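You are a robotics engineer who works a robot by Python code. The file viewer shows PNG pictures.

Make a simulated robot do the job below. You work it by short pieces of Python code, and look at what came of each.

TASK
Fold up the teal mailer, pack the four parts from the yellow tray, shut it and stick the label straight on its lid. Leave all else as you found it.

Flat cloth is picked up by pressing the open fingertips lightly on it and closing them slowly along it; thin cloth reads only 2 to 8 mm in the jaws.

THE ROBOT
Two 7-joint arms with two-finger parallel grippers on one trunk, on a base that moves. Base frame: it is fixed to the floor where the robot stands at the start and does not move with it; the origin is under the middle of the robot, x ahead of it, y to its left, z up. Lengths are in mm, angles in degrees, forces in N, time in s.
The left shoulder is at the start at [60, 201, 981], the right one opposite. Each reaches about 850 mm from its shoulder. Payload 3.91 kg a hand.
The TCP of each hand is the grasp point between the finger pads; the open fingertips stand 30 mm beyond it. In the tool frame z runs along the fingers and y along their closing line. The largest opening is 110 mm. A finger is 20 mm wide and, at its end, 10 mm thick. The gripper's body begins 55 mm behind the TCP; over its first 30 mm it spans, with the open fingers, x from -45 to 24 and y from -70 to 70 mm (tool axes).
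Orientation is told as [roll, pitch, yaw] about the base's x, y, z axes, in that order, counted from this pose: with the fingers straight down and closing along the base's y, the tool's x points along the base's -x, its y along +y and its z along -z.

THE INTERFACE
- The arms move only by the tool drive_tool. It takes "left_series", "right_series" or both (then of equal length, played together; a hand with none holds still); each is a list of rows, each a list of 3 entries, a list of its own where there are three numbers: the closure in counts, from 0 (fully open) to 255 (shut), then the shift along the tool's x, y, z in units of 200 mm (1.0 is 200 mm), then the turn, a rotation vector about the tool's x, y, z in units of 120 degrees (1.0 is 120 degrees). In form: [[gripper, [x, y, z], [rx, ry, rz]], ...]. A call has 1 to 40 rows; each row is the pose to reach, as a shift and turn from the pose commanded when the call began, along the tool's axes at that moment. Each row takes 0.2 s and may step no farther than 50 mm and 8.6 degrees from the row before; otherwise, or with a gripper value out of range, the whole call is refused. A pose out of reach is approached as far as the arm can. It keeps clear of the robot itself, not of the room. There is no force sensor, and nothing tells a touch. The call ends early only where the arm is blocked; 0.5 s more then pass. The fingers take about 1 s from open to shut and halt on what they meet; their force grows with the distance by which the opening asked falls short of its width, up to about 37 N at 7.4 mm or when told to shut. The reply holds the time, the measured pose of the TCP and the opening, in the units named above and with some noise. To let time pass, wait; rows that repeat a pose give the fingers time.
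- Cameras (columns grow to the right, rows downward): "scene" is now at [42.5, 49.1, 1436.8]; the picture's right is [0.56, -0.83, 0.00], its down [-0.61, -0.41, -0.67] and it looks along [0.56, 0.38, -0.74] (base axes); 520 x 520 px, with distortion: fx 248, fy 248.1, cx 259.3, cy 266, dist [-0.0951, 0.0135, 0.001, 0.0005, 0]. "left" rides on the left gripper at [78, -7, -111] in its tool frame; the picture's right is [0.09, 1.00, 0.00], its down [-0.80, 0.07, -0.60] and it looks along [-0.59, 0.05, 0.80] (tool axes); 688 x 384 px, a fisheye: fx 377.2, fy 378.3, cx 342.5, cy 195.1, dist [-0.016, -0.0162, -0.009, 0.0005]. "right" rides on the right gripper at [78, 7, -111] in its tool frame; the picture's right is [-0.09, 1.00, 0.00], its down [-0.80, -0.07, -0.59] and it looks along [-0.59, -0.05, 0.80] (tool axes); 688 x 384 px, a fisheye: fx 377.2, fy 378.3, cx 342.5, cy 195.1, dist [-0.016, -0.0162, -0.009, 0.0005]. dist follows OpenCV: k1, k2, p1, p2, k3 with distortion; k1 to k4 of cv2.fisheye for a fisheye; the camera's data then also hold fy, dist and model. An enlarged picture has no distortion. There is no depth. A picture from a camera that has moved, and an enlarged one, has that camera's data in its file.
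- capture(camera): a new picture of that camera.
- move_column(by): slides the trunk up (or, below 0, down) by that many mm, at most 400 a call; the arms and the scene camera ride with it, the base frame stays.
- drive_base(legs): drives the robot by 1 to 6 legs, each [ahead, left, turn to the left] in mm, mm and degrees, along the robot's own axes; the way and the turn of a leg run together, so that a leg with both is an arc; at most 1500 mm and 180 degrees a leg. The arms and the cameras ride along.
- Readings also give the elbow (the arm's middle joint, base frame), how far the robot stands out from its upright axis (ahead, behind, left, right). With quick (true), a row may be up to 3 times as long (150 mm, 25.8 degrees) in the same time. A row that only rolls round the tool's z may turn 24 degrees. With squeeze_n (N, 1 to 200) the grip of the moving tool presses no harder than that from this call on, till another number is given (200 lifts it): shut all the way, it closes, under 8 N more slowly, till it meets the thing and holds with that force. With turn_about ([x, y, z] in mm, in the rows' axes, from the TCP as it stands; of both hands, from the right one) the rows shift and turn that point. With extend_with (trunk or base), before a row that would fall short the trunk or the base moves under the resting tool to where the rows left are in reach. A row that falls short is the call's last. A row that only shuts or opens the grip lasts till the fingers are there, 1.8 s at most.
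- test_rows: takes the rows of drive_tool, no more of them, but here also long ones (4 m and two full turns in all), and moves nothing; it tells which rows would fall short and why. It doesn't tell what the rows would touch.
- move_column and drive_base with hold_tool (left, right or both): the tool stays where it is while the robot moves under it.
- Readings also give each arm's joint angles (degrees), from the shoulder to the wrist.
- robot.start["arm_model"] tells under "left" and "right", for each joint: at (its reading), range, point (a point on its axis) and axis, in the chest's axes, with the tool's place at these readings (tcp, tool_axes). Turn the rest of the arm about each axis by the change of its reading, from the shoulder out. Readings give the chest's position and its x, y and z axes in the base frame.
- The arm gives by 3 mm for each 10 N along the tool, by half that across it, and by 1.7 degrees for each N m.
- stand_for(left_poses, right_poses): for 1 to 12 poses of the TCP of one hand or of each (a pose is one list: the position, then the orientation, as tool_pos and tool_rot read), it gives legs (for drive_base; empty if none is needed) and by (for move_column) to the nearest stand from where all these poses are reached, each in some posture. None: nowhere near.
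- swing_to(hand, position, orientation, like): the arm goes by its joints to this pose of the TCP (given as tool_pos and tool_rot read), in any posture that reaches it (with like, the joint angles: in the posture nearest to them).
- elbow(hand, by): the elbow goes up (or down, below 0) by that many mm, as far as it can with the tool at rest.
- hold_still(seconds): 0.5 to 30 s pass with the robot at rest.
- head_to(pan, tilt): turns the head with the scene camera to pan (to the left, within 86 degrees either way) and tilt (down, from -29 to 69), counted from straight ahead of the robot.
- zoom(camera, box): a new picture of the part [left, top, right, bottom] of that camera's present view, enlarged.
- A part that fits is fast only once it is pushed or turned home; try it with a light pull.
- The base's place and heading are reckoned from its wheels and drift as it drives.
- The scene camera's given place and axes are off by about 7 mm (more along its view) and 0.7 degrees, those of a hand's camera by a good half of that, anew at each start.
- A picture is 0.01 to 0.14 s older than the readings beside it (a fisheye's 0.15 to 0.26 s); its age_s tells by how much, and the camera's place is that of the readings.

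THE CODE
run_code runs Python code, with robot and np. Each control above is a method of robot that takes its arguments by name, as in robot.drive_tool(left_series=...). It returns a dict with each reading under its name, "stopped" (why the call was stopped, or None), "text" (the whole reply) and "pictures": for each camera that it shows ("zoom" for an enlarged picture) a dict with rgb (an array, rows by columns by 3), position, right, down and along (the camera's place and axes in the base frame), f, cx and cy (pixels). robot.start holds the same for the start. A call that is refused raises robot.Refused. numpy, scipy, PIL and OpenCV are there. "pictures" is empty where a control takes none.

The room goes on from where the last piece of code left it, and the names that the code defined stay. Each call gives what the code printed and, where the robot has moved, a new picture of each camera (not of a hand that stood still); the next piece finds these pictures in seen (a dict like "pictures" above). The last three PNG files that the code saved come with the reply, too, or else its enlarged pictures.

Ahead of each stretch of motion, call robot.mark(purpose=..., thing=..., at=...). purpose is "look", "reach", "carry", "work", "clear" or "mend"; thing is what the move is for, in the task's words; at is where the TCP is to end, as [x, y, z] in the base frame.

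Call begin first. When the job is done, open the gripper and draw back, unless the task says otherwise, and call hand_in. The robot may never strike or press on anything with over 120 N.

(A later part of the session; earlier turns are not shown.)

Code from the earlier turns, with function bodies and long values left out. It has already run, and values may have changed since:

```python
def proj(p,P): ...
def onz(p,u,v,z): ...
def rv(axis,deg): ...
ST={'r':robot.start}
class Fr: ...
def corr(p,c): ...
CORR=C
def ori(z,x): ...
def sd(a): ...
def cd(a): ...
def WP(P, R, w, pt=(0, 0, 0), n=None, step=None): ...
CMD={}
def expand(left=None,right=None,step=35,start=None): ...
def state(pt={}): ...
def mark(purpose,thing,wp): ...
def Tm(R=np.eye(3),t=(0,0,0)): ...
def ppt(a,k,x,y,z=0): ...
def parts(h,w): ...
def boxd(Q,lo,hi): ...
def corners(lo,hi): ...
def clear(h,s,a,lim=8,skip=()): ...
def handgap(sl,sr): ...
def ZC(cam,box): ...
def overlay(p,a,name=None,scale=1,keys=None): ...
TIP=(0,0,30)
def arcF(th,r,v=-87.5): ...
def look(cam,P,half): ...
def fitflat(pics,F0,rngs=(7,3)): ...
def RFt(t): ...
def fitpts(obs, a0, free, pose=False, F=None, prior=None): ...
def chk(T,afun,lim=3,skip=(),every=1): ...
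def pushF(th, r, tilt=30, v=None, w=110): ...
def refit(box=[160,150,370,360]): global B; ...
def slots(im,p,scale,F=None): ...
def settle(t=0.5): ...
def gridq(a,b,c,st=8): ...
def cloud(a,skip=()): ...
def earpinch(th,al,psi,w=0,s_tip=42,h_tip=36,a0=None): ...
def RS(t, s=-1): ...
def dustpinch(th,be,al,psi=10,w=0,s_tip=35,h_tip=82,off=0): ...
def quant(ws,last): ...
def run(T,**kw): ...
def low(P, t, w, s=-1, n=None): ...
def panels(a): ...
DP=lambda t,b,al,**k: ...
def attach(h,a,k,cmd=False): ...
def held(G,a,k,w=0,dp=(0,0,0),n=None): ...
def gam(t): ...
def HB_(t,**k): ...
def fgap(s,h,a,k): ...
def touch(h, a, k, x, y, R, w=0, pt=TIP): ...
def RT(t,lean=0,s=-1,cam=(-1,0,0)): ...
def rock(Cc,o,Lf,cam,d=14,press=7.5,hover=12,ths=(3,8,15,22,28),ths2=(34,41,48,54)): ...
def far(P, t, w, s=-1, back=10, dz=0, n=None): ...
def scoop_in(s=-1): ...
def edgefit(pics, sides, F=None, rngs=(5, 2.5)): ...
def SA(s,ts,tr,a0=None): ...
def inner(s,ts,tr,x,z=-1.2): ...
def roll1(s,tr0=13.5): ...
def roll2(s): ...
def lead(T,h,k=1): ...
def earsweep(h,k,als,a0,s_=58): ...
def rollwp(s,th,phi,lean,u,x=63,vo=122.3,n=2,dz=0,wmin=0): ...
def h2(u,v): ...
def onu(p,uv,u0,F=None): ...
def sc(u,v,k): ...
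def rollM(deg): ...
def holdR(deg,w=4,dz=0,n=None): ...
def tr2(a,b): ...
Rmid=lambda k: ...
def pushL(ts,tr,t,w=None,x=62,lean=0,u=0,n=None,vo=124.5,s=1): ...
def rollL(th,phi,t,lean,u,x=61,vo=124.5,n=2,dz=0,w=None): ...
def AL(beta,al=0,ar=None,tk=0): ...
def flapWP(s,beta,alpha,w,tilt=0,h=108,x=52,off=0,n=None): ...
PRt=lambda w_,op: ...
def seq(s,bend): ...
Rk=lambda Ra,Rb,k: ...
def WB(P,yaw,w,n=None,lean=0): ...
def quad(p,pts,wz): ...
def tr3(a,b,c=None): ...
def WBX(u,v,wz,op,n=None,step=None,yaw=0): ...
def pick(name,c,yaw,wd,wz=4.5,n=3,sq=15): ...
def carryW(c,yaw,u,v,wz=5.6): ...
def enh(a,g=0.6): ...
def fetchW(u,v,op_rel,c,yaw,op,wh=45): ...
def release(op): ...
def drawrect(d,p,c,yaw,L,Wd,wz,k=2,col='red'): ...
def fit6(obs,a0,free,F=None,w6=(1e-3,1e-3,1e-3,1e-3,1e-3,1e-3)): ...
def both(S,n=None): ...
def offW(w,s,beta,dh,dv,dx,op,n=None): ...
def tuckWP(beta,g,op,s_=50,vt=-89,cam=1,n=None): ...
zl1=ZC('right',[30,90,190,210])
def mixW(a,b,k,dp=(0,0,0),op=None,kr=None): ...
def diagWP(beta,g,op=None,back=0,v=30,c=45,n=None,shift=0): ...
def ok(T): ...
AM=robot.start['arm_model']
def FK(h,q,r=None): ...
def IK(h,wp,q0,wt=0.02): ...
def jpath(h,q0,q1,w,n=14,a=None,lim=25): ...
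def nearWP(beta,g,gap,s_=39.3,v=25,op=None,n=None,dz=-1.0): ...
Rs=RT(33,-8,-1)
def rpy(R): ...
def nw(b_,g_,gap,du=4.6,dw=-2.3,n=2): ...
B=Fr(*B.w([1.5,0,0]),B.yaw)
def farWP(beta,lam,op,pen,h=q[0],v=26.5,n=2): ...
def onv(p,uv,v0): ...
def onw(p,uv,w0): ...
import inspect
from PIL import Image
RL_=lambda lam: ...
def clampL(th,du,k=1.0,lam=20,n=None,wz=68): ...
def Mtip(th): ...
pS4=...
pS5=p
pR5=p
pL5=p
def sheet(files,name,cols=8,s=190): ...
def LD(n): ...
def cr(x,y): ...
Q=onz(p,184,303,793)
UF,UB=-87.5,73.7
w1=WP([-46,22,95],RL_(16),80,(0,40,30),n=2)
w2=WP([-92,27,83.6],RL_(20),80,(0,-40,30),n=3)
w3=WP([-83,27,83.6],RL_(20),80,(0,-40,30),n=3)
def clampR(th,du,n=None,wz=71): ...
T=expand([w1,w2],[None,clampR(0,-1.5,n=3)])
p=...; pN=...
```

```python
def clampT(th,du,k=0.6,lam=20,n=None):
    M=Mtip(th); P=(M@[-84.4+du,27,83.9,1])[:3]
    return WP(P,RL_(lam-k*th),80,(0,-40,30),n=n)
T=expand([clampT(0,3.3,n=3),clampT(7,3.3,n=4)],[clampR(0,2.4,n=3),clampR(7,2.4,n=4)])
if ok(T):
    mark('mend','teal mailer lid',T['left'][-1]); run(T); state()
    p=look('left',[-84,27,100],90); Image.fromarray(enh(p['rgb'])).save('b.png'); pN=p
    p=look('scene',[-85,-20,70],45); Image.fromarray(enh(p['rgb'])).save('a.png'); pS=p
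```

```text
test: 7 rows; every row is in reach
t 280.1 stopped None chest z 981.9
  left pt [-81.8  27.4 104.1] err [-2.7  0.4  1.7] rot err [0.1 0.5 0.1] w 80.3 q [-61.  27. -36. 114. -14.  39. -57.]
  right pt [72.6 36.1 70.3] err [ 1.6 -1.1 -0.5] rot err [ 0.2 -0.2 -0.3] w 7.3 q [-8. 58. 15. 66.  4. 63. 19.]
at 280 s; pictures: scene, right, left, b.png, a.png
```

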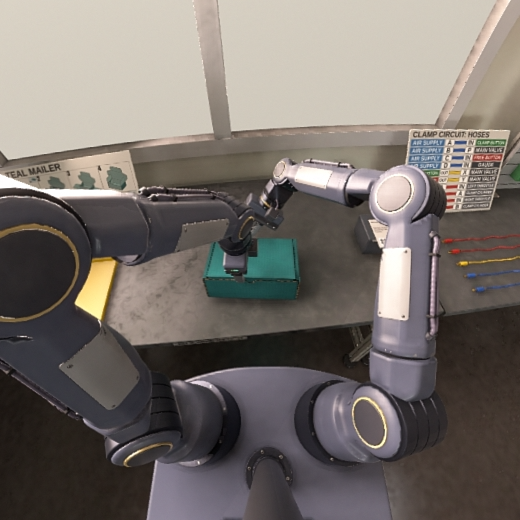

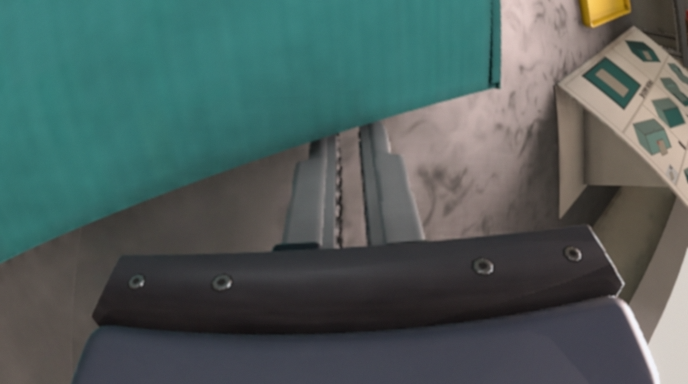

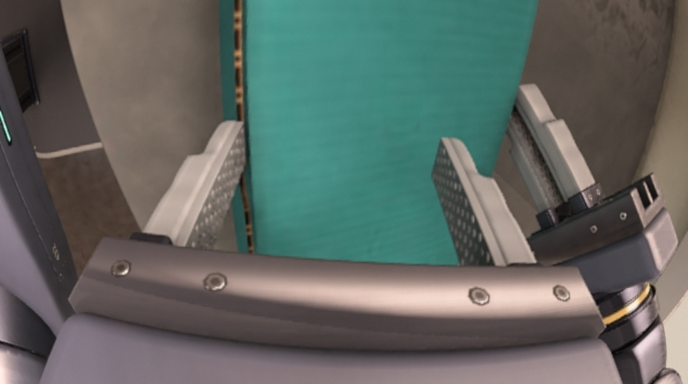

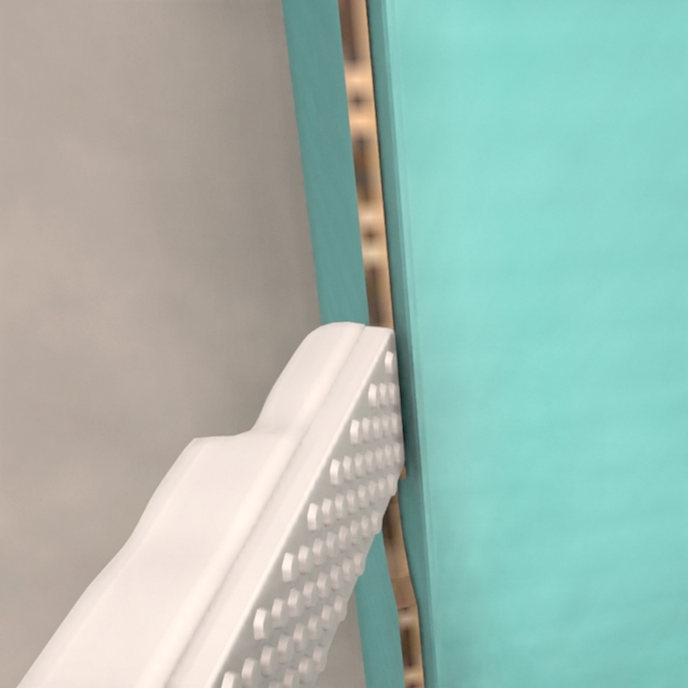

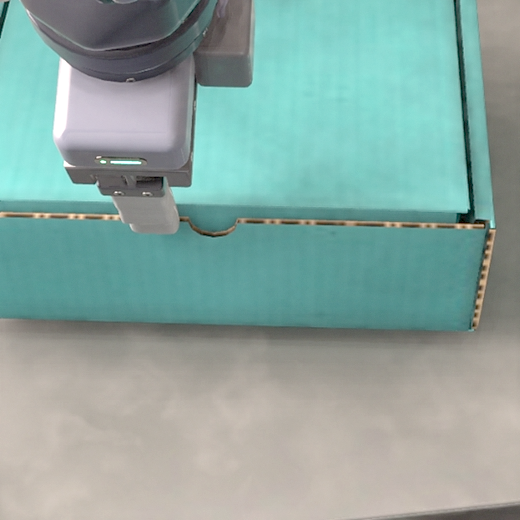

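```python
M7=Mtip(7); Hn=(M7@[72.3,0,82,1])[:3]
def lidT(d,du=3.9,n=None):
    P0=(M7@[-84.4+du,27,83.9,1])[:3]; P=Hn+rv([0,1,0],d)@(P0-Hn)
    return WP(P,RL_(20-0.6*(7+d)),80,(0,-40,30),n=n)
R7=M7[:3,:3]@Rs
up=R7[:,1]*np.sign(R7[2,1]); print('upper end dir',up)
Ry=rv([0,0,1],5)@R7; print((Ry[:,1]*np.sign(Ry[2,1]))*14)
Pr=(M7@[UB-2.0,37,71,1])[:3]+[0,0,-3]
wr=WP(Pr,Ry,8,(10,0,30),n=2)
T=expand([lidT(0,n=2),lidT(8,n=5)],[wr])
print('gap',min(handgap(a,b) for a,b in zip(T['left'],T['right'])))
if ok(T):
    mark('mend','teal mailer lid',T['left'][-1]); run(T); state()
    p=look('left',[-84,27,120],90); Image.fromarray(enh(p['rgb'])).save('b.png'); pN=p
    p=look('scene',[-85,-20,70],45); Image.fromarray(enh(p['rgb'])).save('a.png'); pS=p
```

```text
upper end dir [0.1 0.8 0.5]
[-0.1 11.8  7.6]
gap (21.5, 'body', 'cam')
test: 7 rows; every row is in reach
t 281.9 stopped None chest z 981.9
  left pt [-76.1  26.6 123.5] err [-2.1 -0.5  0.5] rot err [ 0.   0.2 -0.1] w 80.3 q [-57.  27. -34. 108. -10.  48. -62.]
  right pt [72.1 36.9 67.8] err [ 0.7 -0.2  0.1] rot err [-0.1 -0.  -0.5] w 7.2 q [-8. 60. 15. 62.  3. 67. 16.]
at 282 s; pictures: scene, right, left, b.png, a.png
```

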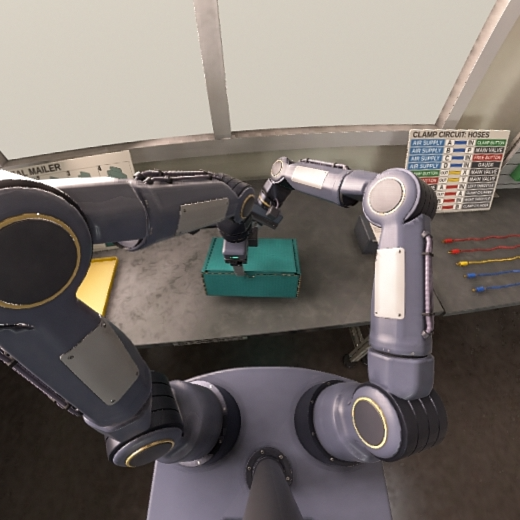

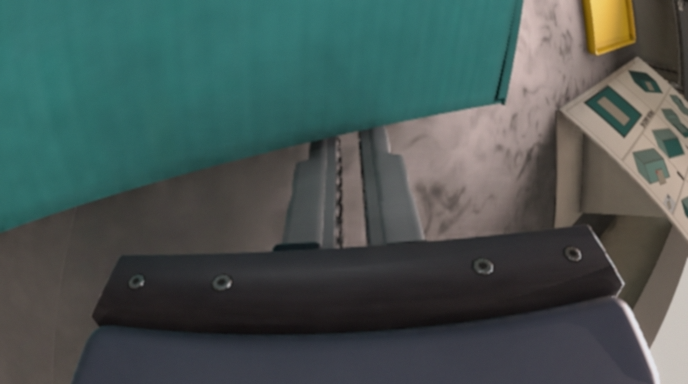

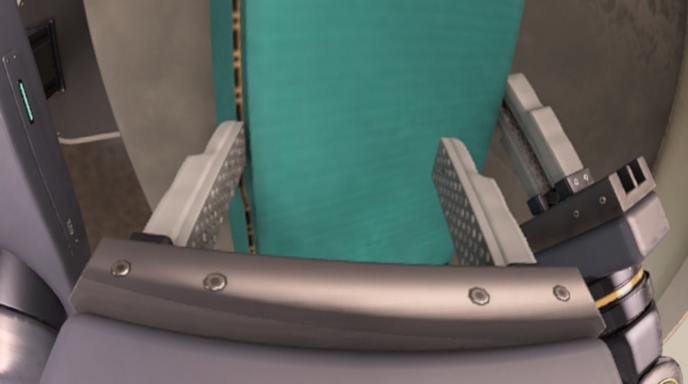

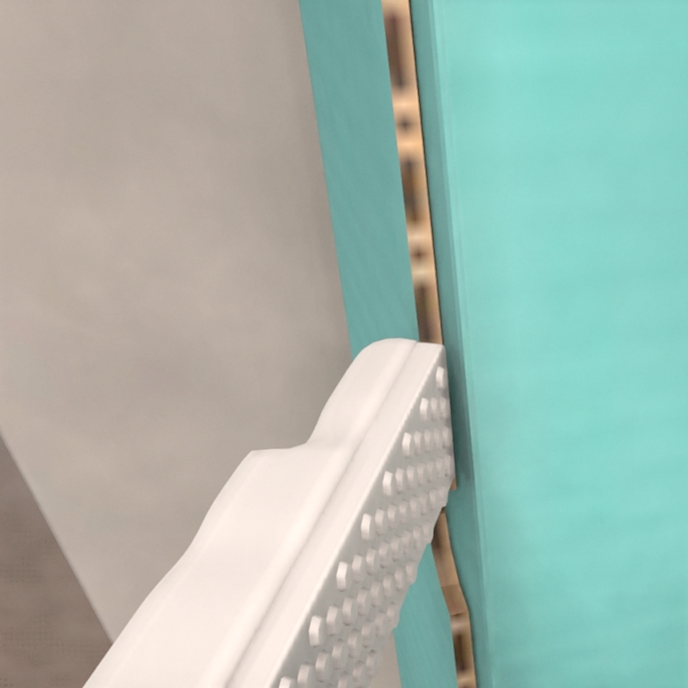

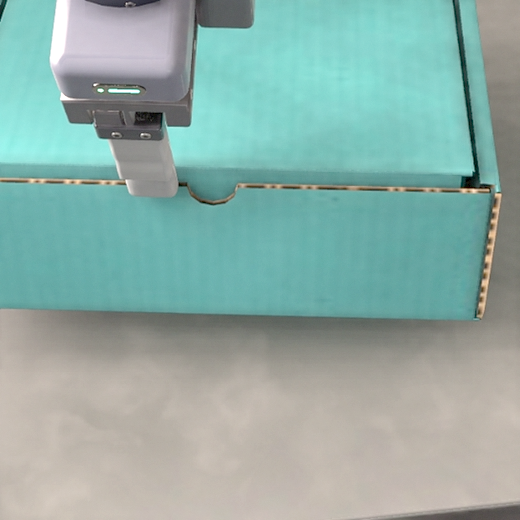

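```python
C15={h:dict(CMD[h]) for h in('left','right')}
def rigid(h,th,lift=0,sq=0,extra=0,n=None):
    c=C15[h]; D=Mtip(th)@np.linalg.inv(Mtip(15)); pt=np.array(c['pt'],float)
    P=B.l(c['p']+c['R']@pt); R=B.R.T@c['R']
    P2=(D@np.r_[P,1])[:3]+[0,0,lift]+rv([0,1,0],th)@[sq*(1 if h=='left' else -1),0,0]
    return WP(P2,rv([0,1,0],extra)@D[:3,:3]@R,c['w'],pt,n=n)
ks=[(1-np.cos(np.pi*i/11))/2 for i in range(1,12)]
L=[rigid('left',15+35*k,2*min(1,3*k),0.3*min(1,3*k)) for k in ks]; R_=[rigid('right',15+35*k,2*min(1,3*k),0.6*min(1,3*k),2*min(1,3*k)) for k in ks]
T=expand(L,R_)
print('gap',min(handgap(a,b) for a,b in zip(T['left'],T['right'])))
for h in('left','right'):
    q0=np.array(ST['r'][h+'_joint angles'],float); q,e=IK(h,T[h][-1],q0); print(h,q.round(0),e,AM[h]['range'])
print(clear('right',T['right'][-1],dict(AL(2,89,None,90),M=Tm(t=(-6,0,0))@Mtip(50)),15))
if ok(T):
    mark('mend','teal mailer',T['left'][-1]); run(T); settle(0.8); state()
    p=look('left',[-30,27,170],90); Image.fromarray(enh(p['rgb'])).save('b.png'); pN=p
    p=look('scene',[-50,-20,130],55); Image.fromarray(enh(p['rgb'])).save('a.png'); pS=p
```

```text
gap (21.6, 'body', 'cam')
left [-33.  50. -24.  63.   5.  99. -76.] 0.021053901296192085 [[-129.0, 129.0], [-84.0, 118.0], [-147.0, 147.0], [2.0, 152.0], [-164.0, 164.0], [-115.0, 115.0], [-172.0, 172.0]]
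right [ -8.  90.  20.  17.  11. 111.  33.] 0.05986501671904537 [[-129.0, 129.0], [-84.0, 118.0], [-147.0, 147.0], [2.0, 152.0], [-164.0, 164.0], [-115.0, 115.0], [-172.0, 172.0]]
[('f+', 'b', -4.3), ('f+', 'lid', -4.1), ('f-', 'b', -4.3), ('f-', 'lid', -3.8), ('F-', 'b', 7.9), ('F-', 'lid', 7.9)]
test: 11 rows; every row is in reach
t 285.7 stopped None chest z 981.9
  left pt [-26.8  27.4 177.2] err [-1.4  0.3  1.4] rot err [-0.2 -0.2 -0.1] w 79.7 q [-35.  50. -27.  64.   6.  98. -77.]
  right pt [63.3 36.  47.9] err [ 2.1 -1.  -0.2] rot err [-0.1 -0.  -0.1] w 7.3 q [ -8.  89.  18.  19.  14. 111.  33.]
at 286 s; pictures: scene, right, left, b.png, a.png
```

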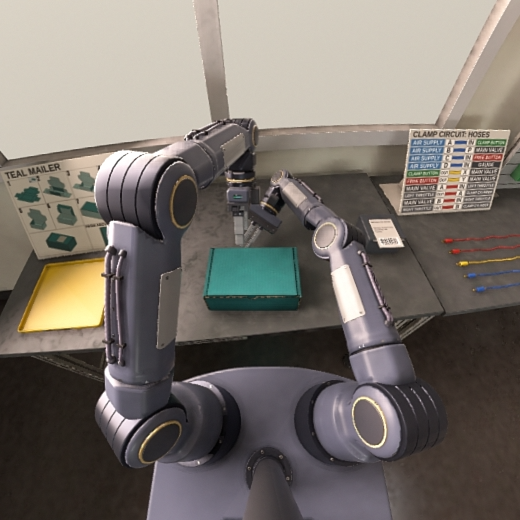

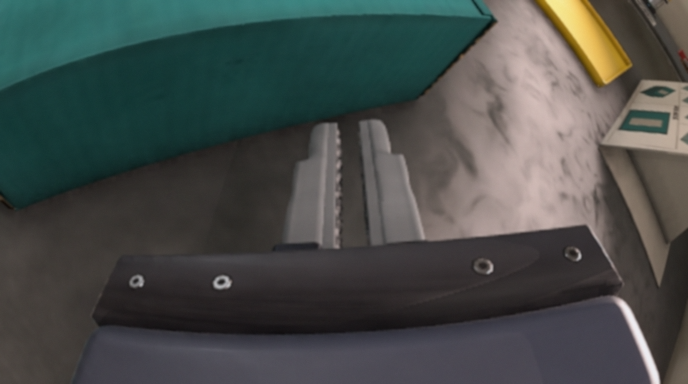

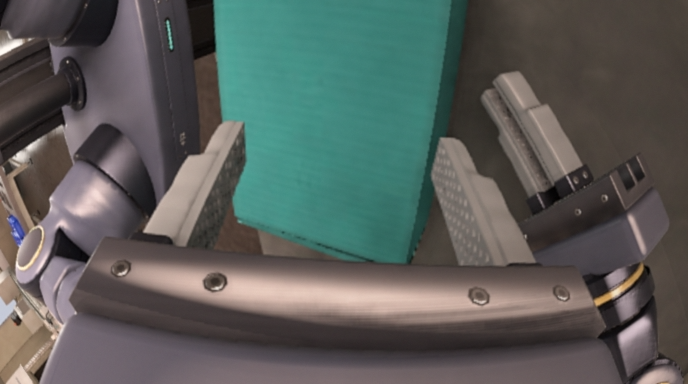

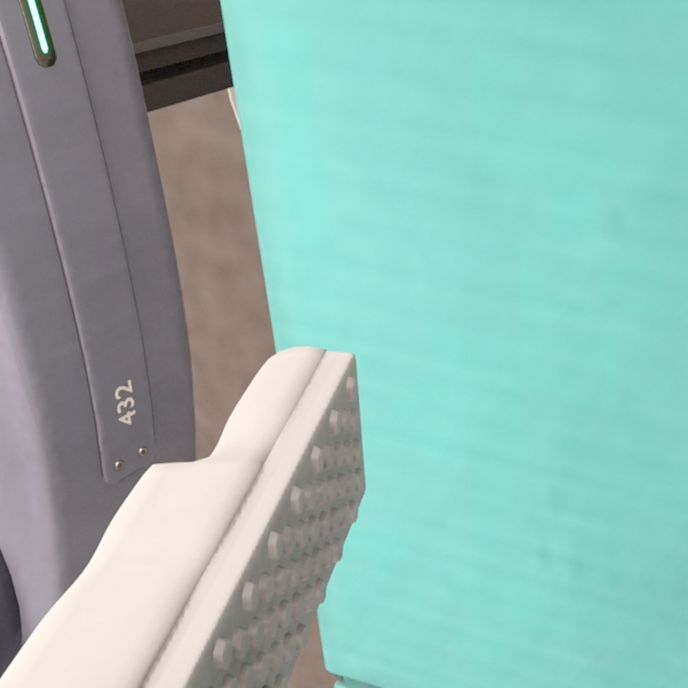

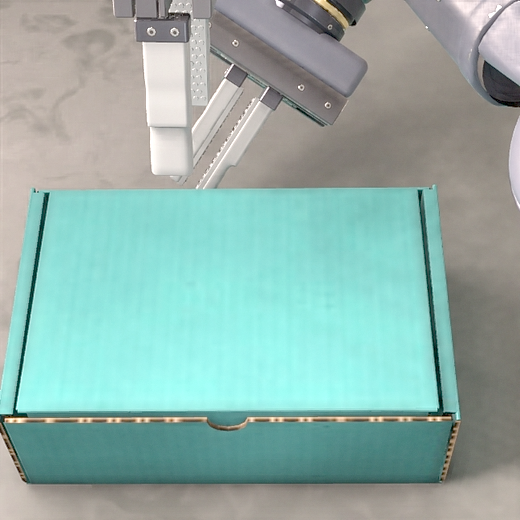

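```python
pS6=pS
p=look('scene',[-130,-105,80],16); Image.fromarray(enh(p['rgb'])).save('a.png'); pA=p
p=look('scene',[-130,110,80],16); Image.fromarray(enh(p['rgb'])).save('b.png'); pB=p
p=look('right',[0,0,60],330); Image.fromarray(enh(p['rgb'])).save('c.png'); pR6=p
for nm,uv,w0 in [('BL',(33,189),84.5),('BR',(436,186),84.5),('FR',(461,420),84.5),('FL',(0,414),84.5),('FR bot',(443,484),0),('FL bot',(22,483),0)]: print(nm,onw(pS6,uv,w0))
```

```text
BL [ 30.7 126.3  84.5]
BR [  41.7 -120.    84.5]
FR [-117.7 -127.7   84.5]
FL [-124.1  118.9   84.5]
FR bot [-116.  -127.5    0. ]
FL bot [-125.9  122.7    0. ]
at 286 s; pictures: a.png, b.png, c.png
```

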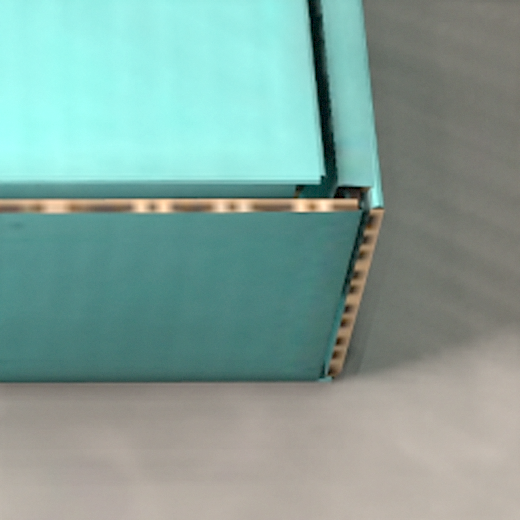

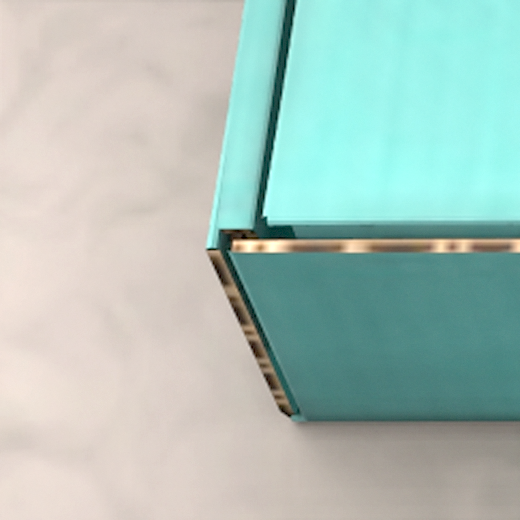

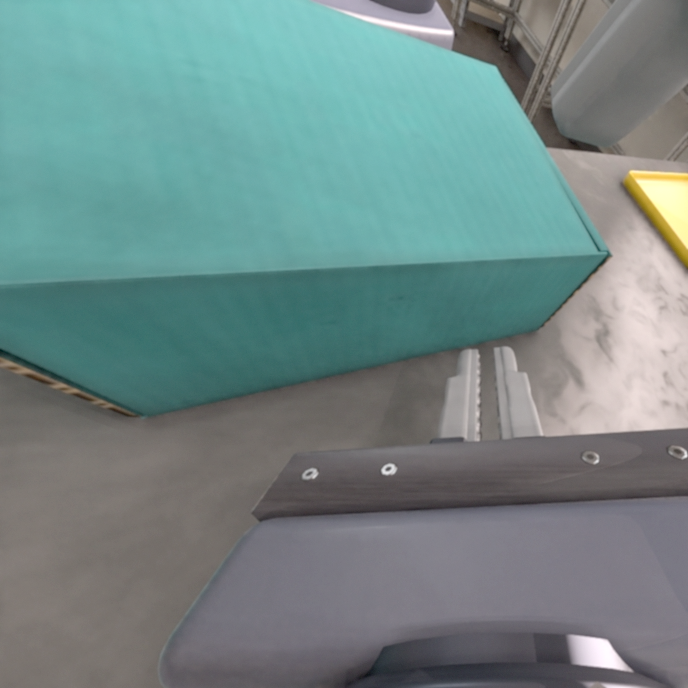

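```python
p=look('scene',[40,-118,84],16); pC=p
p=look('scene',[30,120,84],16); pD=p
im=Image.new('RGB',(1040,1040))
for i,p in enumerate([pD,pC,pB,pA]): im.paste(Image.fromarray(enh(p['rgb'])),((i%2)*520,(i//2)*520))
im.save('a.png')
pE=look('left',[35,-120,84],40); Image.fromarray(enh(pE['rgb'])).save('b.png')
pF=look('right',[30,122,70],50); Image.fromarray(enh(pF['rgb'])).save('c.png')
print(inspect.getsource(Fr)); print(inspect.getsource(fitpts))
```

```text
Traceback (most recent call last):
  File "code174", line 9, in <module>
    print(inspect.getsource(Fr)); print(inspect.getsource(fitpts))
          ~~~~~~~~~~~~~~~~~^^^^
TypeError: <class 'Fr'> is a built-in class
at 286 s; pictures: a.png, b.png, c.png
```

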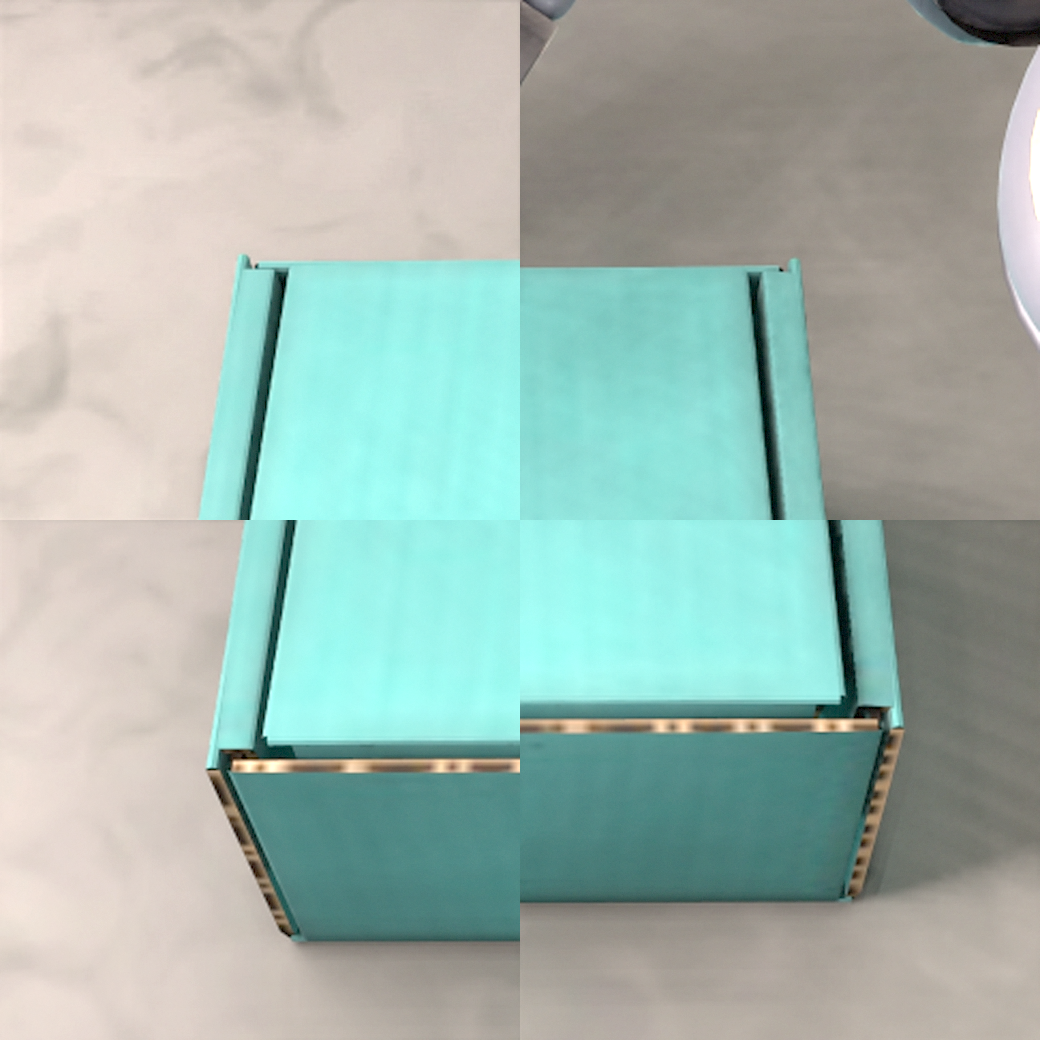

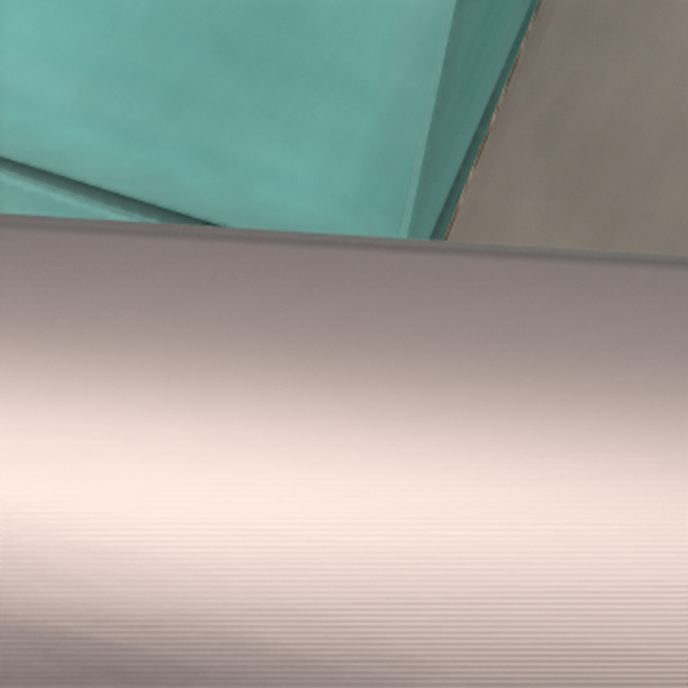

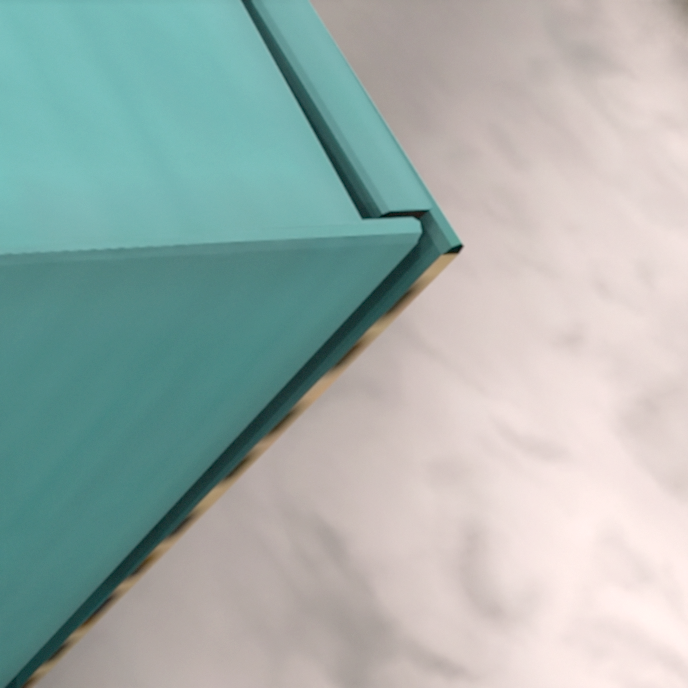

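```python
im=Image.new('RGB',(1400,700))
im.paste(Image.fromarray(enh(pS4['rgb'])[200:300,330:430]).resize((700,700),Image.BICUBIC),(0,0))
im.paste(Image.fromarray(enh(pA['rgb'])[130:270,270:410]).resize((700,700),Image.BICUBIC),(700,0))
im.save('a.png')
Q={'BL':onw(pD,(241,255),84),'BR':onw(pC,(799-520,258),84),'FL':onw(pB,(207,769-520),83),'FR':onw(pA,(904-520,729-520),83),'FLb':onw(pB,(290,939-520),1),'FRb':onw(pA,(862-520,897-520),1)}
for k,v in Q.items(): print(k,v)
print('right cam BL',onw(pF,(463,247),83), 'BR bot',onw(pR6,(143,417),0),'BL bot',onw(pR6,(537,331),0))
c=np.mean([Q[k] for k in('BL','BR','FL','FR')],0); d=(Q['BL']-Q['BR'])+(Q['FL']-Q['FR']); print(c,np.degrees(np.arctan2(-d[0],d[1])))
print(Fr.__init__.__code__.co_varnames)
```

```text
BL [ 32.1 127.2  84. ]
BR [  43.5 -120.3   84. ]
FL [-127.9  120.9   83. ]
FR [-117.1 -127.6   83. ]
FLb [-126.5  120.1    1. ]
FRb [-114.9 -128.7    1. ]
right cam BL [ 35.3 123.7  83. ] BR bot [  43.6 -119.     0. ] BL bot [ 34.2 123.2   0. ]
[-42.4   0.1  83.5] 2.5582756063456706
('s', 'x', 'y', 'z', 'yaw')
at 286 s; pictures: a.png
```

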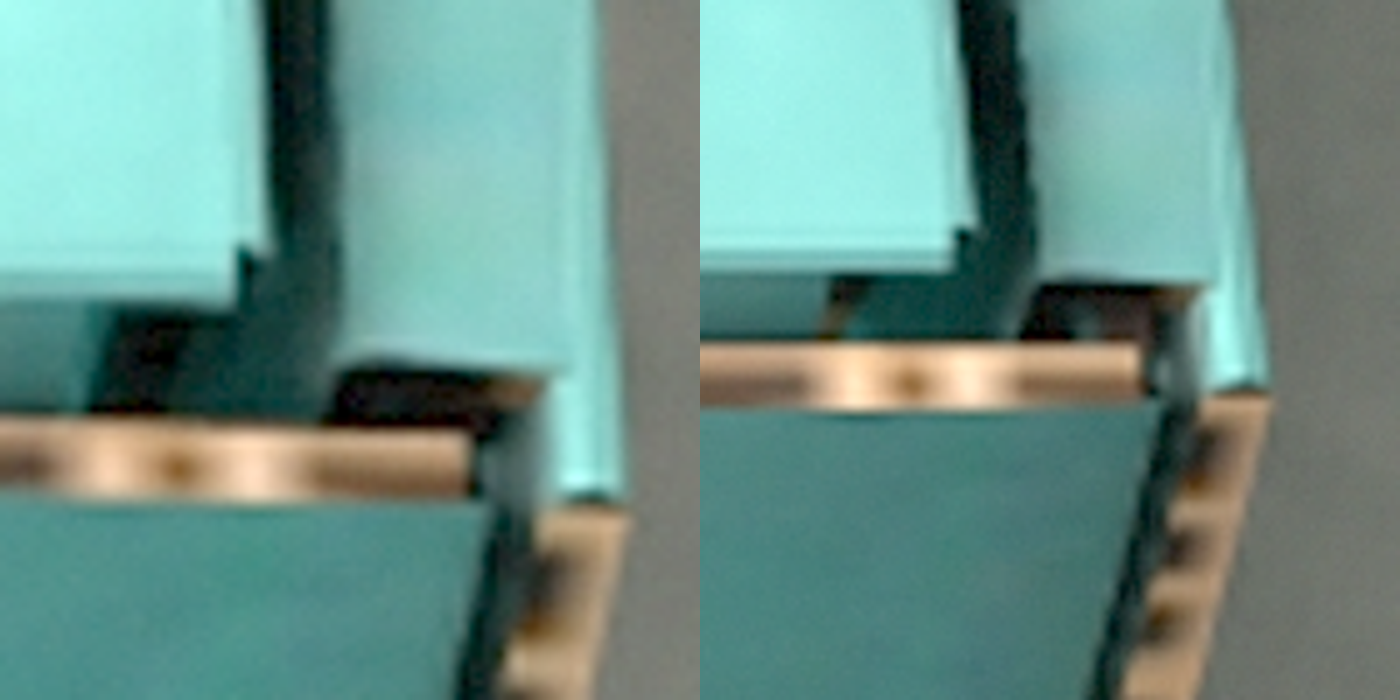

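```python
Bold=B; o=B.w([-41.5,0,0]); B=Fr(o[0],o[1],780.7,Bold.yaw+2.45); print(B.o,B.yaw)
pT=ZC('scene',[350,195,470,315]); Image.fromarray(enh(pT['rgb'],0.8)).resize((1040,1040),Image.LANCZOS).save('a.png')
pU=ZC('scene',[360,210,410,260]); Image.fromarray(pU['rgb']).resize((1040,1040),Image.LANCZOS).save('b.png')
Image.fromarray(enh(zl1['rgb'],0.7)).save('c.png')
```

```text
[509.2 476.7 780.7] 3.7857002637382786
at 286 s; pictures: a.png, b.png, c.png
```

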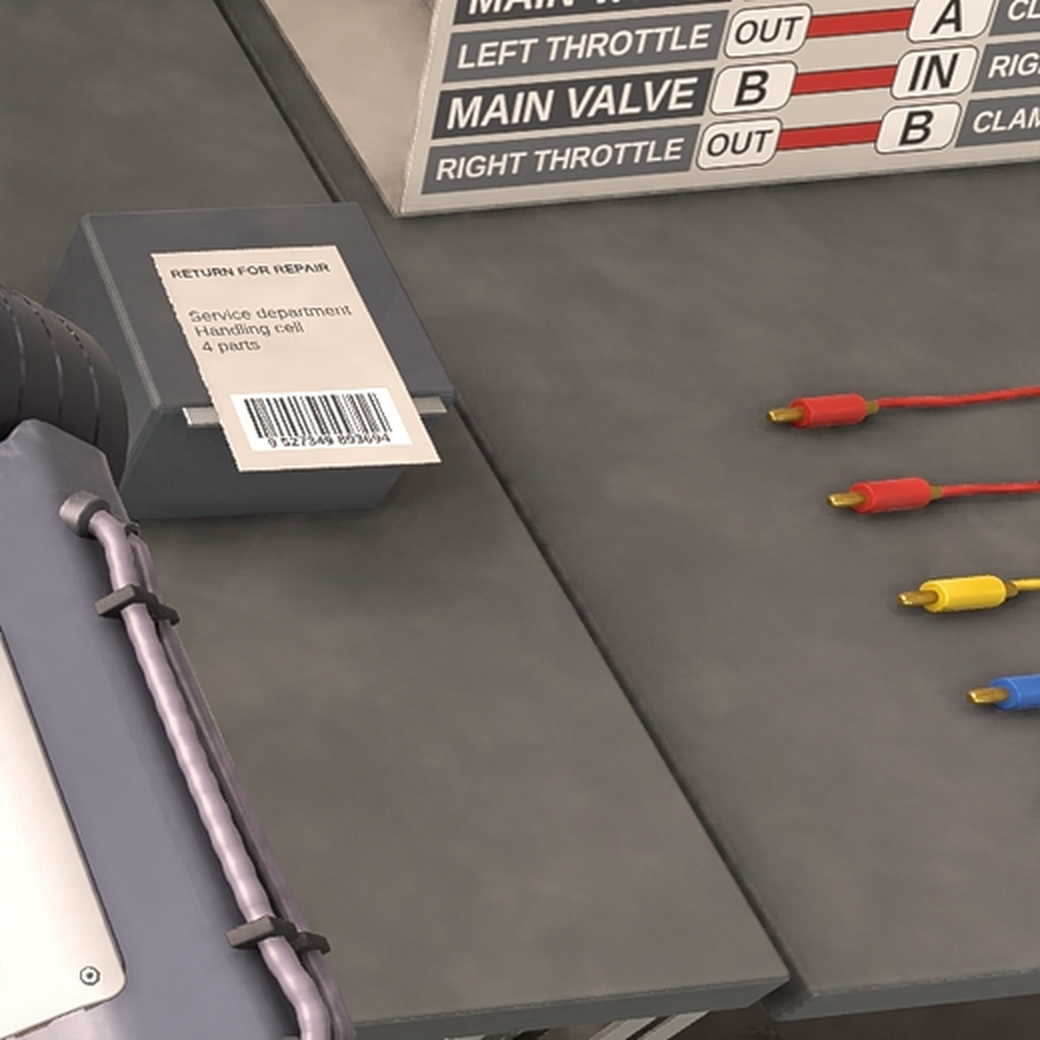

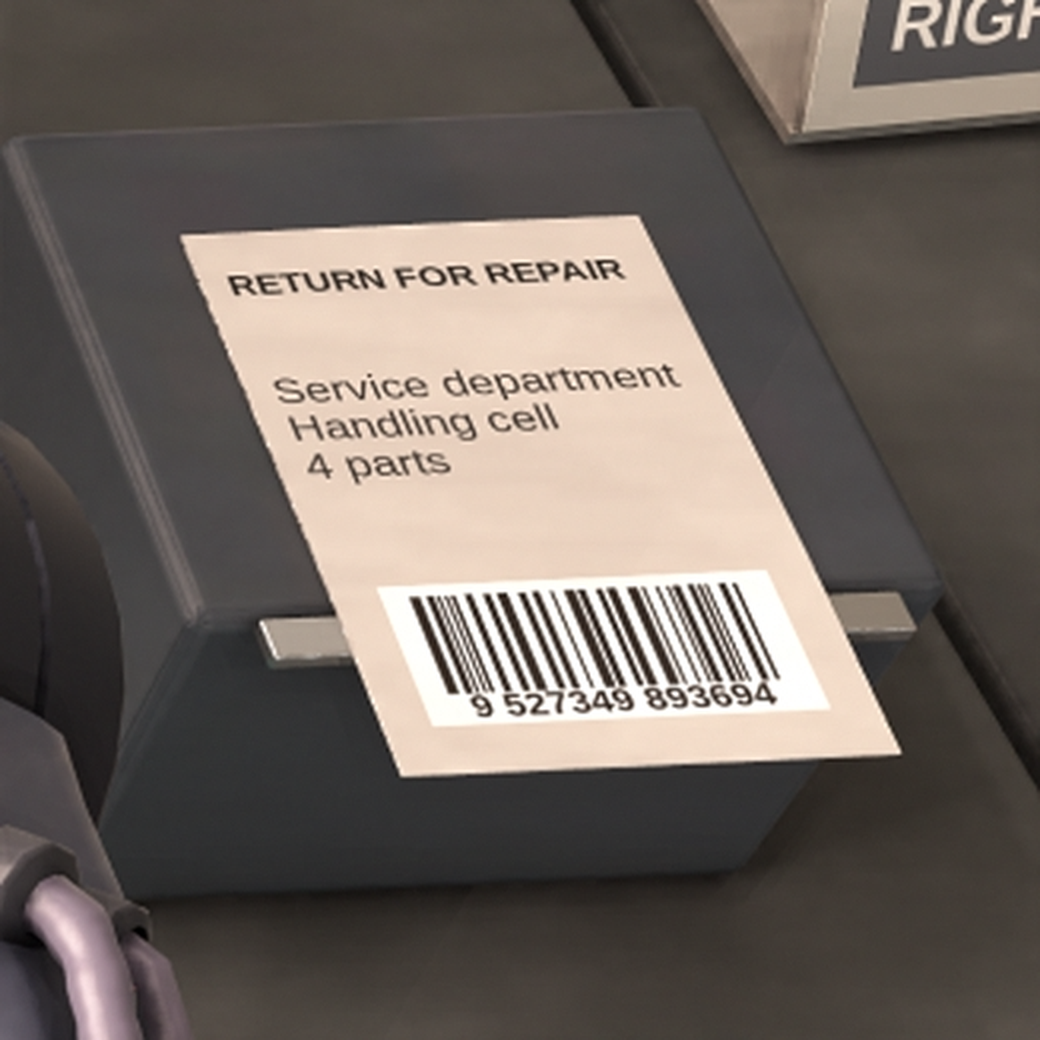

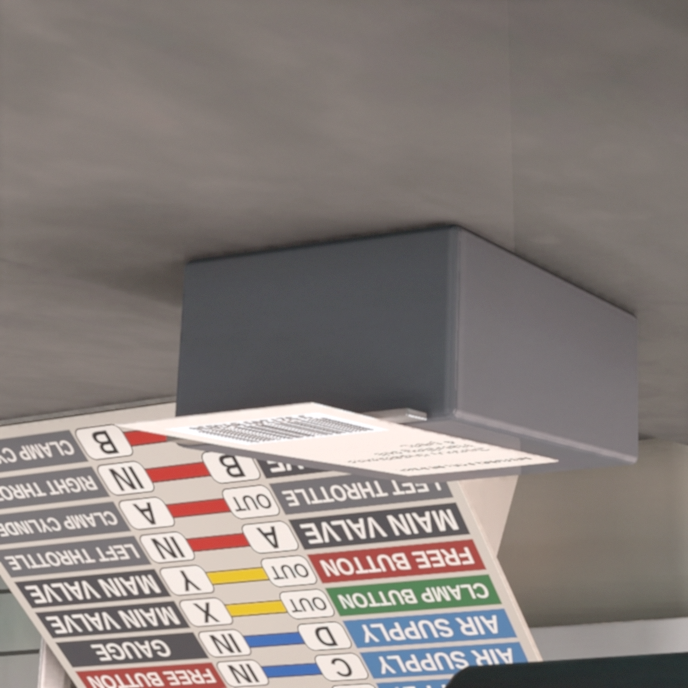

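```python
for nm,uv,z in [('near left',(400,776),854),('near right',(902,754),854),('far left',(181,236),854),('far right',(639,215),854),('plate near right',(914,627),852.5),('plate near left',(272,657),852.5),('body near right',(940,580),851.5)]:
    print(nm,onz(pU,*h2(*uv),z))
for nm,uv in [('plug1',(768,414)),('plug2',(828,500)),('plug3',(899,598)),('plug4',(968,695)),('stand',(398,214)),('table corner',(788,975)),('seam',(560,580))]: print(nm,onz(pT,*h2(*uv),784))
NLc=onz(pU,*h2(400,776),854); NRc=onz(pU,*h2(902,754),854); FLc=onz(pU,*h2(181,236),854); FRc=onz(pU,*h2(639,215),854)
d=(FLc-NLc)+(FRc-NRc); e=(NLc-NRc)+(FLc-FRc); print(np.degrees(np.arctan2(d[1],d[0])),np.degrees(np.arctan2(-e[0],e[1])),np.linalg.norm(d)/2,np.linalg.norm(e)/2)
c=(NLc+NRc+FLc+FRc)/4; LB=Fr(c[0],c[1],854.0,6.3); print(c)
def gripR(F,tipv=-22,tipu=-49.5,op=30,dz=0,pitch=0,n=None,Ml=np.eye(4)):
    # side grip; F frame of the label (centre), Ml extra pose of the label in F
    R=ori([0,cd(pitch),-sd(pitch)],[-1,0,0]); P=(Ml@[tipu,tipv,dz,1])[:3]; Rw=F.R@Ml[:3,:3]@R
    t=np.array(TIP,float); return dict(p=F.w(P)-Rw@t,R=Rw,w=op,pt=t,n=n,step=None)
LD_=Fr(*B.w([0,-20,0])[:2],780.7+84.5,B.yaw)
def slant(a,h=0):
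    R=rv([0,1,0],a); pv=np.array([57.5,0,0]); return Tm(R,pv-R@pv+[0,0,h])
g=gripR(LB); pl=gripR(LD_,Ml=slant(10))
print(ST['r']['chest position'],AM['right']['range'])
for nm,w in(('grip',g),('place',pl)):
    sols=[]
    rng=np.random.default_rng(0); lo,hi=np.array(AM['right']['range']).T
    for i in range(25):
        q,e=IK('right',w,rng.uniform(lo,hi)*0.7,wt=0.003)
        if e<0.5: sols.append((round(float(FK('right',q)[2][3][2])),q.round(0),FK('right',q)[2][3].round(0)))
    print(nm); [print('  ',s) for s in sorted(sols,key=lambda s:-s[0])[:10]]
```

```text
near left [618.5 110.6 854. ]
near right [627.3  34.5 854. ]
far left [732.8 122.8 854. ]
far right [741.9  47.  854. ]
plate near right [654.5  24.9 852.5]
plate near left [642.7 124.5 852.5]
body near right [665.5  17.6 851.5]
plug1 [ 723.  -159.7  784. ]
plug2 [ 676.2 -167.3  784. ]
plug3 [ 626.6 -176.4  784. ]
plug4 [ 580.8 -184.3  784. ]
stand [839.5 -33.4 784. ]
table corner [456.3 -72.8 784. ]
seam [627.6 -44.9 784. ]
6.16535102765458 6.687328982986444 115.10200938634361 76.51243272854833
[680.1  78.7 854. ]
[99.3, 414.1, 981.9] [[-129.0, 129.0], [-84.0, 118.0], [-147.0, 147.0], [2.0, 152.0], [-164.0, 164.0], [-115.0, 115.0], [-172.0, 172.0]]
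grip
place
   (1192, array([ -5.,  50., -21., 120.,  81.,  88., -71.]), array([ 434.,  181., 1192.]))
   (1184, array([   7.,   48.,   -8.,  121., -104.,  -78.,  110.]), array([ 428.,  129., 1184.]))
   (1176, array([  13.,   48.,    0.,  121., -107.,  -73.,  112.]), array([ 424.,  101., 1176.]))
   (1174, array([ 15.,  48.,   2., 120.,  72.,  72., -68.]), array([ 423.,   96., 1174.]))
   (1174, array([ 15.,  48.,   2., 120.,  73.,  72., -68.]), array([ 423.,   96., 1174.]))
   (1143, array([  30.,   50.,   19.,  121., -116.,  -60.,  117.]), array([ 410.,   37., 1143.]))
   (1137, array([ 32.,  50.,  22., 120.,  63.,  59., -62.]), array([ 407.,   29., 1137.]))
   (1136, array([ 32.,  50.,  22., 120.,  63.,  59., -62.]), array([ 407.,   29., 1136.]))
   (1120, array([  37.,   52.,   28.,  121., -121.,  -54.,  121.]), array([ 401.,    9., 1120.]))
   (1108, array([ 40.,  54.,  32., 120.,  56.,  52., -57.]), array([ 396.,   -3., 1108.]))
at 286 s; pictures: none, as the robot has not moved
```

```python
def gripR(F,psi,tip,op=30,dz=0,pitch=0,n=None,Ml=np.eye(4),cs=1,step=None):
    # psi 0: fingers point along the label, 90: from its right side; cs=1 camera on the hand's left
    R=ori([cd(psi)*cd(pitch),sd(psi)*cd(pitch),-sd(pitch)],[-sd(psi)*cs,cd(psi)*cs,0]); P=(Ml@[tip[0],tip[1],dz,1])[:3]; Rw=F.R@Ml[:3,:3]@R
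    t=np.array(TIP,float); return dict(p=F.w(P)-Rw@t,R=Rw,w=op,pt=t,n=n,step=step)
lo,hi=np.array(AM['right']['range']).T
def sols(w,N=14,h='right'):
    rng=np.random.default_rng(0); out=[]; lo,hi=np.array(AM[h]['range']).T
    for i in range(N):
        q,e=IK(h,w,rng.uniform(lo,hi)*0.7,wt=0.003)
        if e<0.5: out.append((float(min((q-lo).min(),(hi-q).min())),q.round(0),FK(h,q)[2][3].round(0)))
    return sorted(out,key=lambda s:-s[0])
for psi in (0,30,45,60,75):
    tip=(-42,-20)
    for nm,w in(('grip',gripR(LB,psi,tip)),('place',gripR(LD_,psi,tip,Ml=slant(10)))):
        s=sols(w); print(psi,nm,len(s),s[:2])
print([ (k,v) for k,v in ST['r'].items() if k not in('pictures','text')])
```

```text
0 grip 8 [(32.183468131357344, array([ 43.,  43.,  -5., 120., -49., -80.,  85.]), array([ 357.,   -3., 1160.])), (32.1824332789072, array([ 52.,  43.,   6., 120., -52., -75.,  81.]), array([ 332.,  -29., 1151.]))]
0 place 14 [(11.607253873394399, array([ -75.,   61.,  -11.,  140., -112.,   79.,  -88.]), array([ 234.,  431., 1235.])), (11.607000658954775, array([-105.,   74.,  -38.,  140., -110.,   48.,  -74.]), array([  70.,  471., 1179.]))]
30 grip 9 [(53.53138868907842, array([  74.,   49.,   29.,   97., -106.,  -61.,  114.]), array([ 266.,  -84., 1105.])), (42.68250745640263, array([ 61.,  46.,  10.,  97., -96., -72., 111.]), array([ 311.,  -54., 1131.]))]
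30 place 0 []
45 grip 9 [(40.72073351193603, array([ 88.,  71.,  67.,  83.,  18.,  56., -28.]), array([ 206., -120.,  975.])), (39.26511215772567, array([  66.,   52.,   21.,   83., -119.,  -76.,  127.]), array([ 302.,  -74., 1095.]))]
45 place 10 [(1.6260305894949738, array([  4.,  51.,   5., 150., -37., -83.,  65.]), array([ 439.,  146., 1177.])), (1.6254657098839687, array([ 12.,  52.,  13., 150., -37., -79.,  60.]), array([ 440.,  112., 1160.]))]
60 grip 9 [(37.984792266488896, array([ 79.,  74.,  67.,  66.,   9.,  77., -20.]), array([ 256., -110.,  957.])), (37.468821723884616, array([ 78.,  72.,  63.,  66.,  13.,  78., -23.]), array([ 261., -109.,  971.]))]
60 place 9 [(9.904287333746964, array([-22.,  53., -33., 142., 120.,  95., -87.]), array([ 419.,  257., 1209.])), (9.90396890834424, array([ 69.,  82.,  64., 142., -12., -16.,   0.]), array([314., -83., 916.]))]
75 grip 9 [(15.933301648377224, array([ 69.,  81.,  75.,  46.,  -4.,  99., -13.]), array([316., -84., 923.])), (15.88315543256779, array([ 67.,  78.,  65.,  46.,   5.,  99., -17.]), array([321., -85., 944.]))]
75 place 9 [(20.848072900743176, array([-11.,  49., -27., 131.,  98.,  88., -80.]), array([ 426.,  205., 1205.])), (20.847111501210065, array([ 68.,  79.,  65., 131.,   8.,  11., -17.]), array([317., -85., 934.]))]
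[('stopped', None), ('clock', 285.7), ('left_tool_pos', [571.9, 505.4, 969.2]), ('left_tool_rot', [-23.8, -0.2, -88.8]), ('left_width', 79.7), ('left_joint angles', [-35.2, 49.9, -26.7, 63.8, 6.3, 98.4, -77.4]), ('left_elbow', [354.2, 568.1, 1238.3]), ('right_tool_pos', [640.8, 501.6, 835.8]), ('right_tool_rot', [41.5, 49.0, 14.2]), ('right_width', 7.3), ('right_joint angles', [-7.6, 89.2, 17.8, 18.8, 13.5, 110.7, 32.6]), ('right_elbow', [501.5, 284.1, 999.5]), ('trunk travel left (down, up)', [-426.0, 164.0]), ('robot x, y, heading', [95.3, 414.8, 4.1]), ('stands out', [742.0, 287.0, 298.0, 287.0]), ('chest position', [99.3, 414.1, 981.9]), ('chest axes', [[0.9974, 0.0718, -0.0029], [-0.0718, 0.9974, 0.0], [0.0029, 0.0002, 1.0]]), ('head pan, tilt', [0.1, 55.0])]
at 286 s; pictures: none, as the robot has not moved
```

```python
def pose(w): return [float(a) for a in w['p']]+[float(a) for a in rpy(w['R'])]
lp=WP([45,-20,84.5],RL_(0),0,TIP)
for psi in (0,20,30,40):
    tip=(-42,-15 if psi else 0)
    g=gripR(LB,psi,tip); pl=gripR(LD_,psi,tip,Ml=slant(10))
    try:
        r=robot.stand_for(right_poses=[pose(g),pose(pl)],left_poses=[pose(lp)]); print(psi,r['text'])
    except Exception as e: print(psi,e)
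def shifted(w,d): return dict(w,p=w['p']-np.array(d,float))
hd=np.array([cd(4.1),sd(4.1),0])
for psi in (30,40):
  for back,up in((0,150),(100,0),(150,0),(100,100)):
    d=-back*hd+[0,0,up]; tip=(-42,-15)
    print(psi,back,up)
    for nm,w in(('grip',gripR(LB,psi,tip)),('place',gripR(LD_,psi,tip,Ml=slant(10)))):
        for q0 in ([65,65,50,100,0,30,-20],):
            q,e=IK('right',shifted(w,d),np.array(q0,float),wt=0.01); print('    ',nm,q.round(0),round(e,2),'elbow',(FK('right',q)[2][3]+d).round(0),'wrist',(FK('right',q)[2][5]+d).round(0))
```

```text
0 legs: []
by: 0.0
20 legs: [[0.0, -75.0, 0.0]]
by: 0.0
30 legs: [[0.0, -75.0, 0.0]]
by: 0.0
40 legs: [[0.0, -75.0, 0.0]]
by: 0.0
30 0 150
     grip [ 94.  95.  67.  82.  10.  42. -41.] 0.0 elbow [171. -91. 991.] wrist [451. -80. 854.]
     place [ 79. 118.  30. 134. -50. -52. -11.] 0.01 elbow [245.   1. 882.] wrist [279. 309. 918.]
30 100 0
     grip [ 81.  80.  75.  81.  14.  32. -25.] 0.0 elbow [ 149. -115.  925.] wrist [451. -80. 854.]
     place [ 47.  93.  67. 137.  -5. -65.  -7.] 0.01 elbow [319.   1. 881.] wrist [279. 309. 918.]
30 150 0
     grip [ 72.  80.  73.  71.  15.  34. -24.] 0.0 elbow [ 148. -103.  926.] wrist [451. -80. 854.]
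     place [ 45.  89.  68. 128.  -3. -56.  -4.] 0.01 elbow [276.  -3. 903.] wrist [279. 309. 918.]
30 100 100
     grip [ 79.  91.  71.  72.  12.  38. -34.] 0.0 elbow [159. -95. 963.] wrist [451. -80. 854.]
     place [ 65. 115.  56. 129. -23. -49. -20.] 0.01 elbow [218.  10. 851.] wrist [279. 309. 918.]
40 0 150
     grip [ 87.  90.  62.  72.  10.  56. -38.] 0.0 elbow [ 210.  -98. 1014.] wrist [ 478. -111.  854.]
     place [ 91. 118.  37. 133. -36. -27. -24.] 0.01 elbow [183.  -9. 880.] wrist [304. 277. 914.]
40 100 0
     grip [ 75.  77.  69.  70.  15.  49. -23.] 0.0 elbow [ 179. -109.  946.] wrist [ 478. -111.  854.]
     place [ 54.  89.  68. 135.  -3. -44.  -7.] 0.01 elbow [290. -34. 895.] wrist [304. 277. 914.]
40 150 0
     grip [ 66.  79.  67.  58.  15.  52. -21.] 0.0 elbow [179. -91. 941.] wrist [ 478. -111.  854.]
     place [ 51.  87.  69. 126.  -1. -37.  -5.] 0.01 elbow [252. -31. 909.] wrist [304. 277. 914.]
40 100 100
     grip [ 73.  88.  65.  60.  13.  55. -31.] 0.0 elbow [194. -90. 983.] wrist [ 478. -111.  854.]
     place [ 67. 109.  58. 126. -16. -32. -19.] 0.01 elbow [215. -20. 879.] wrist [304. 277. 914.]
at 286 s; pictures: scene
```

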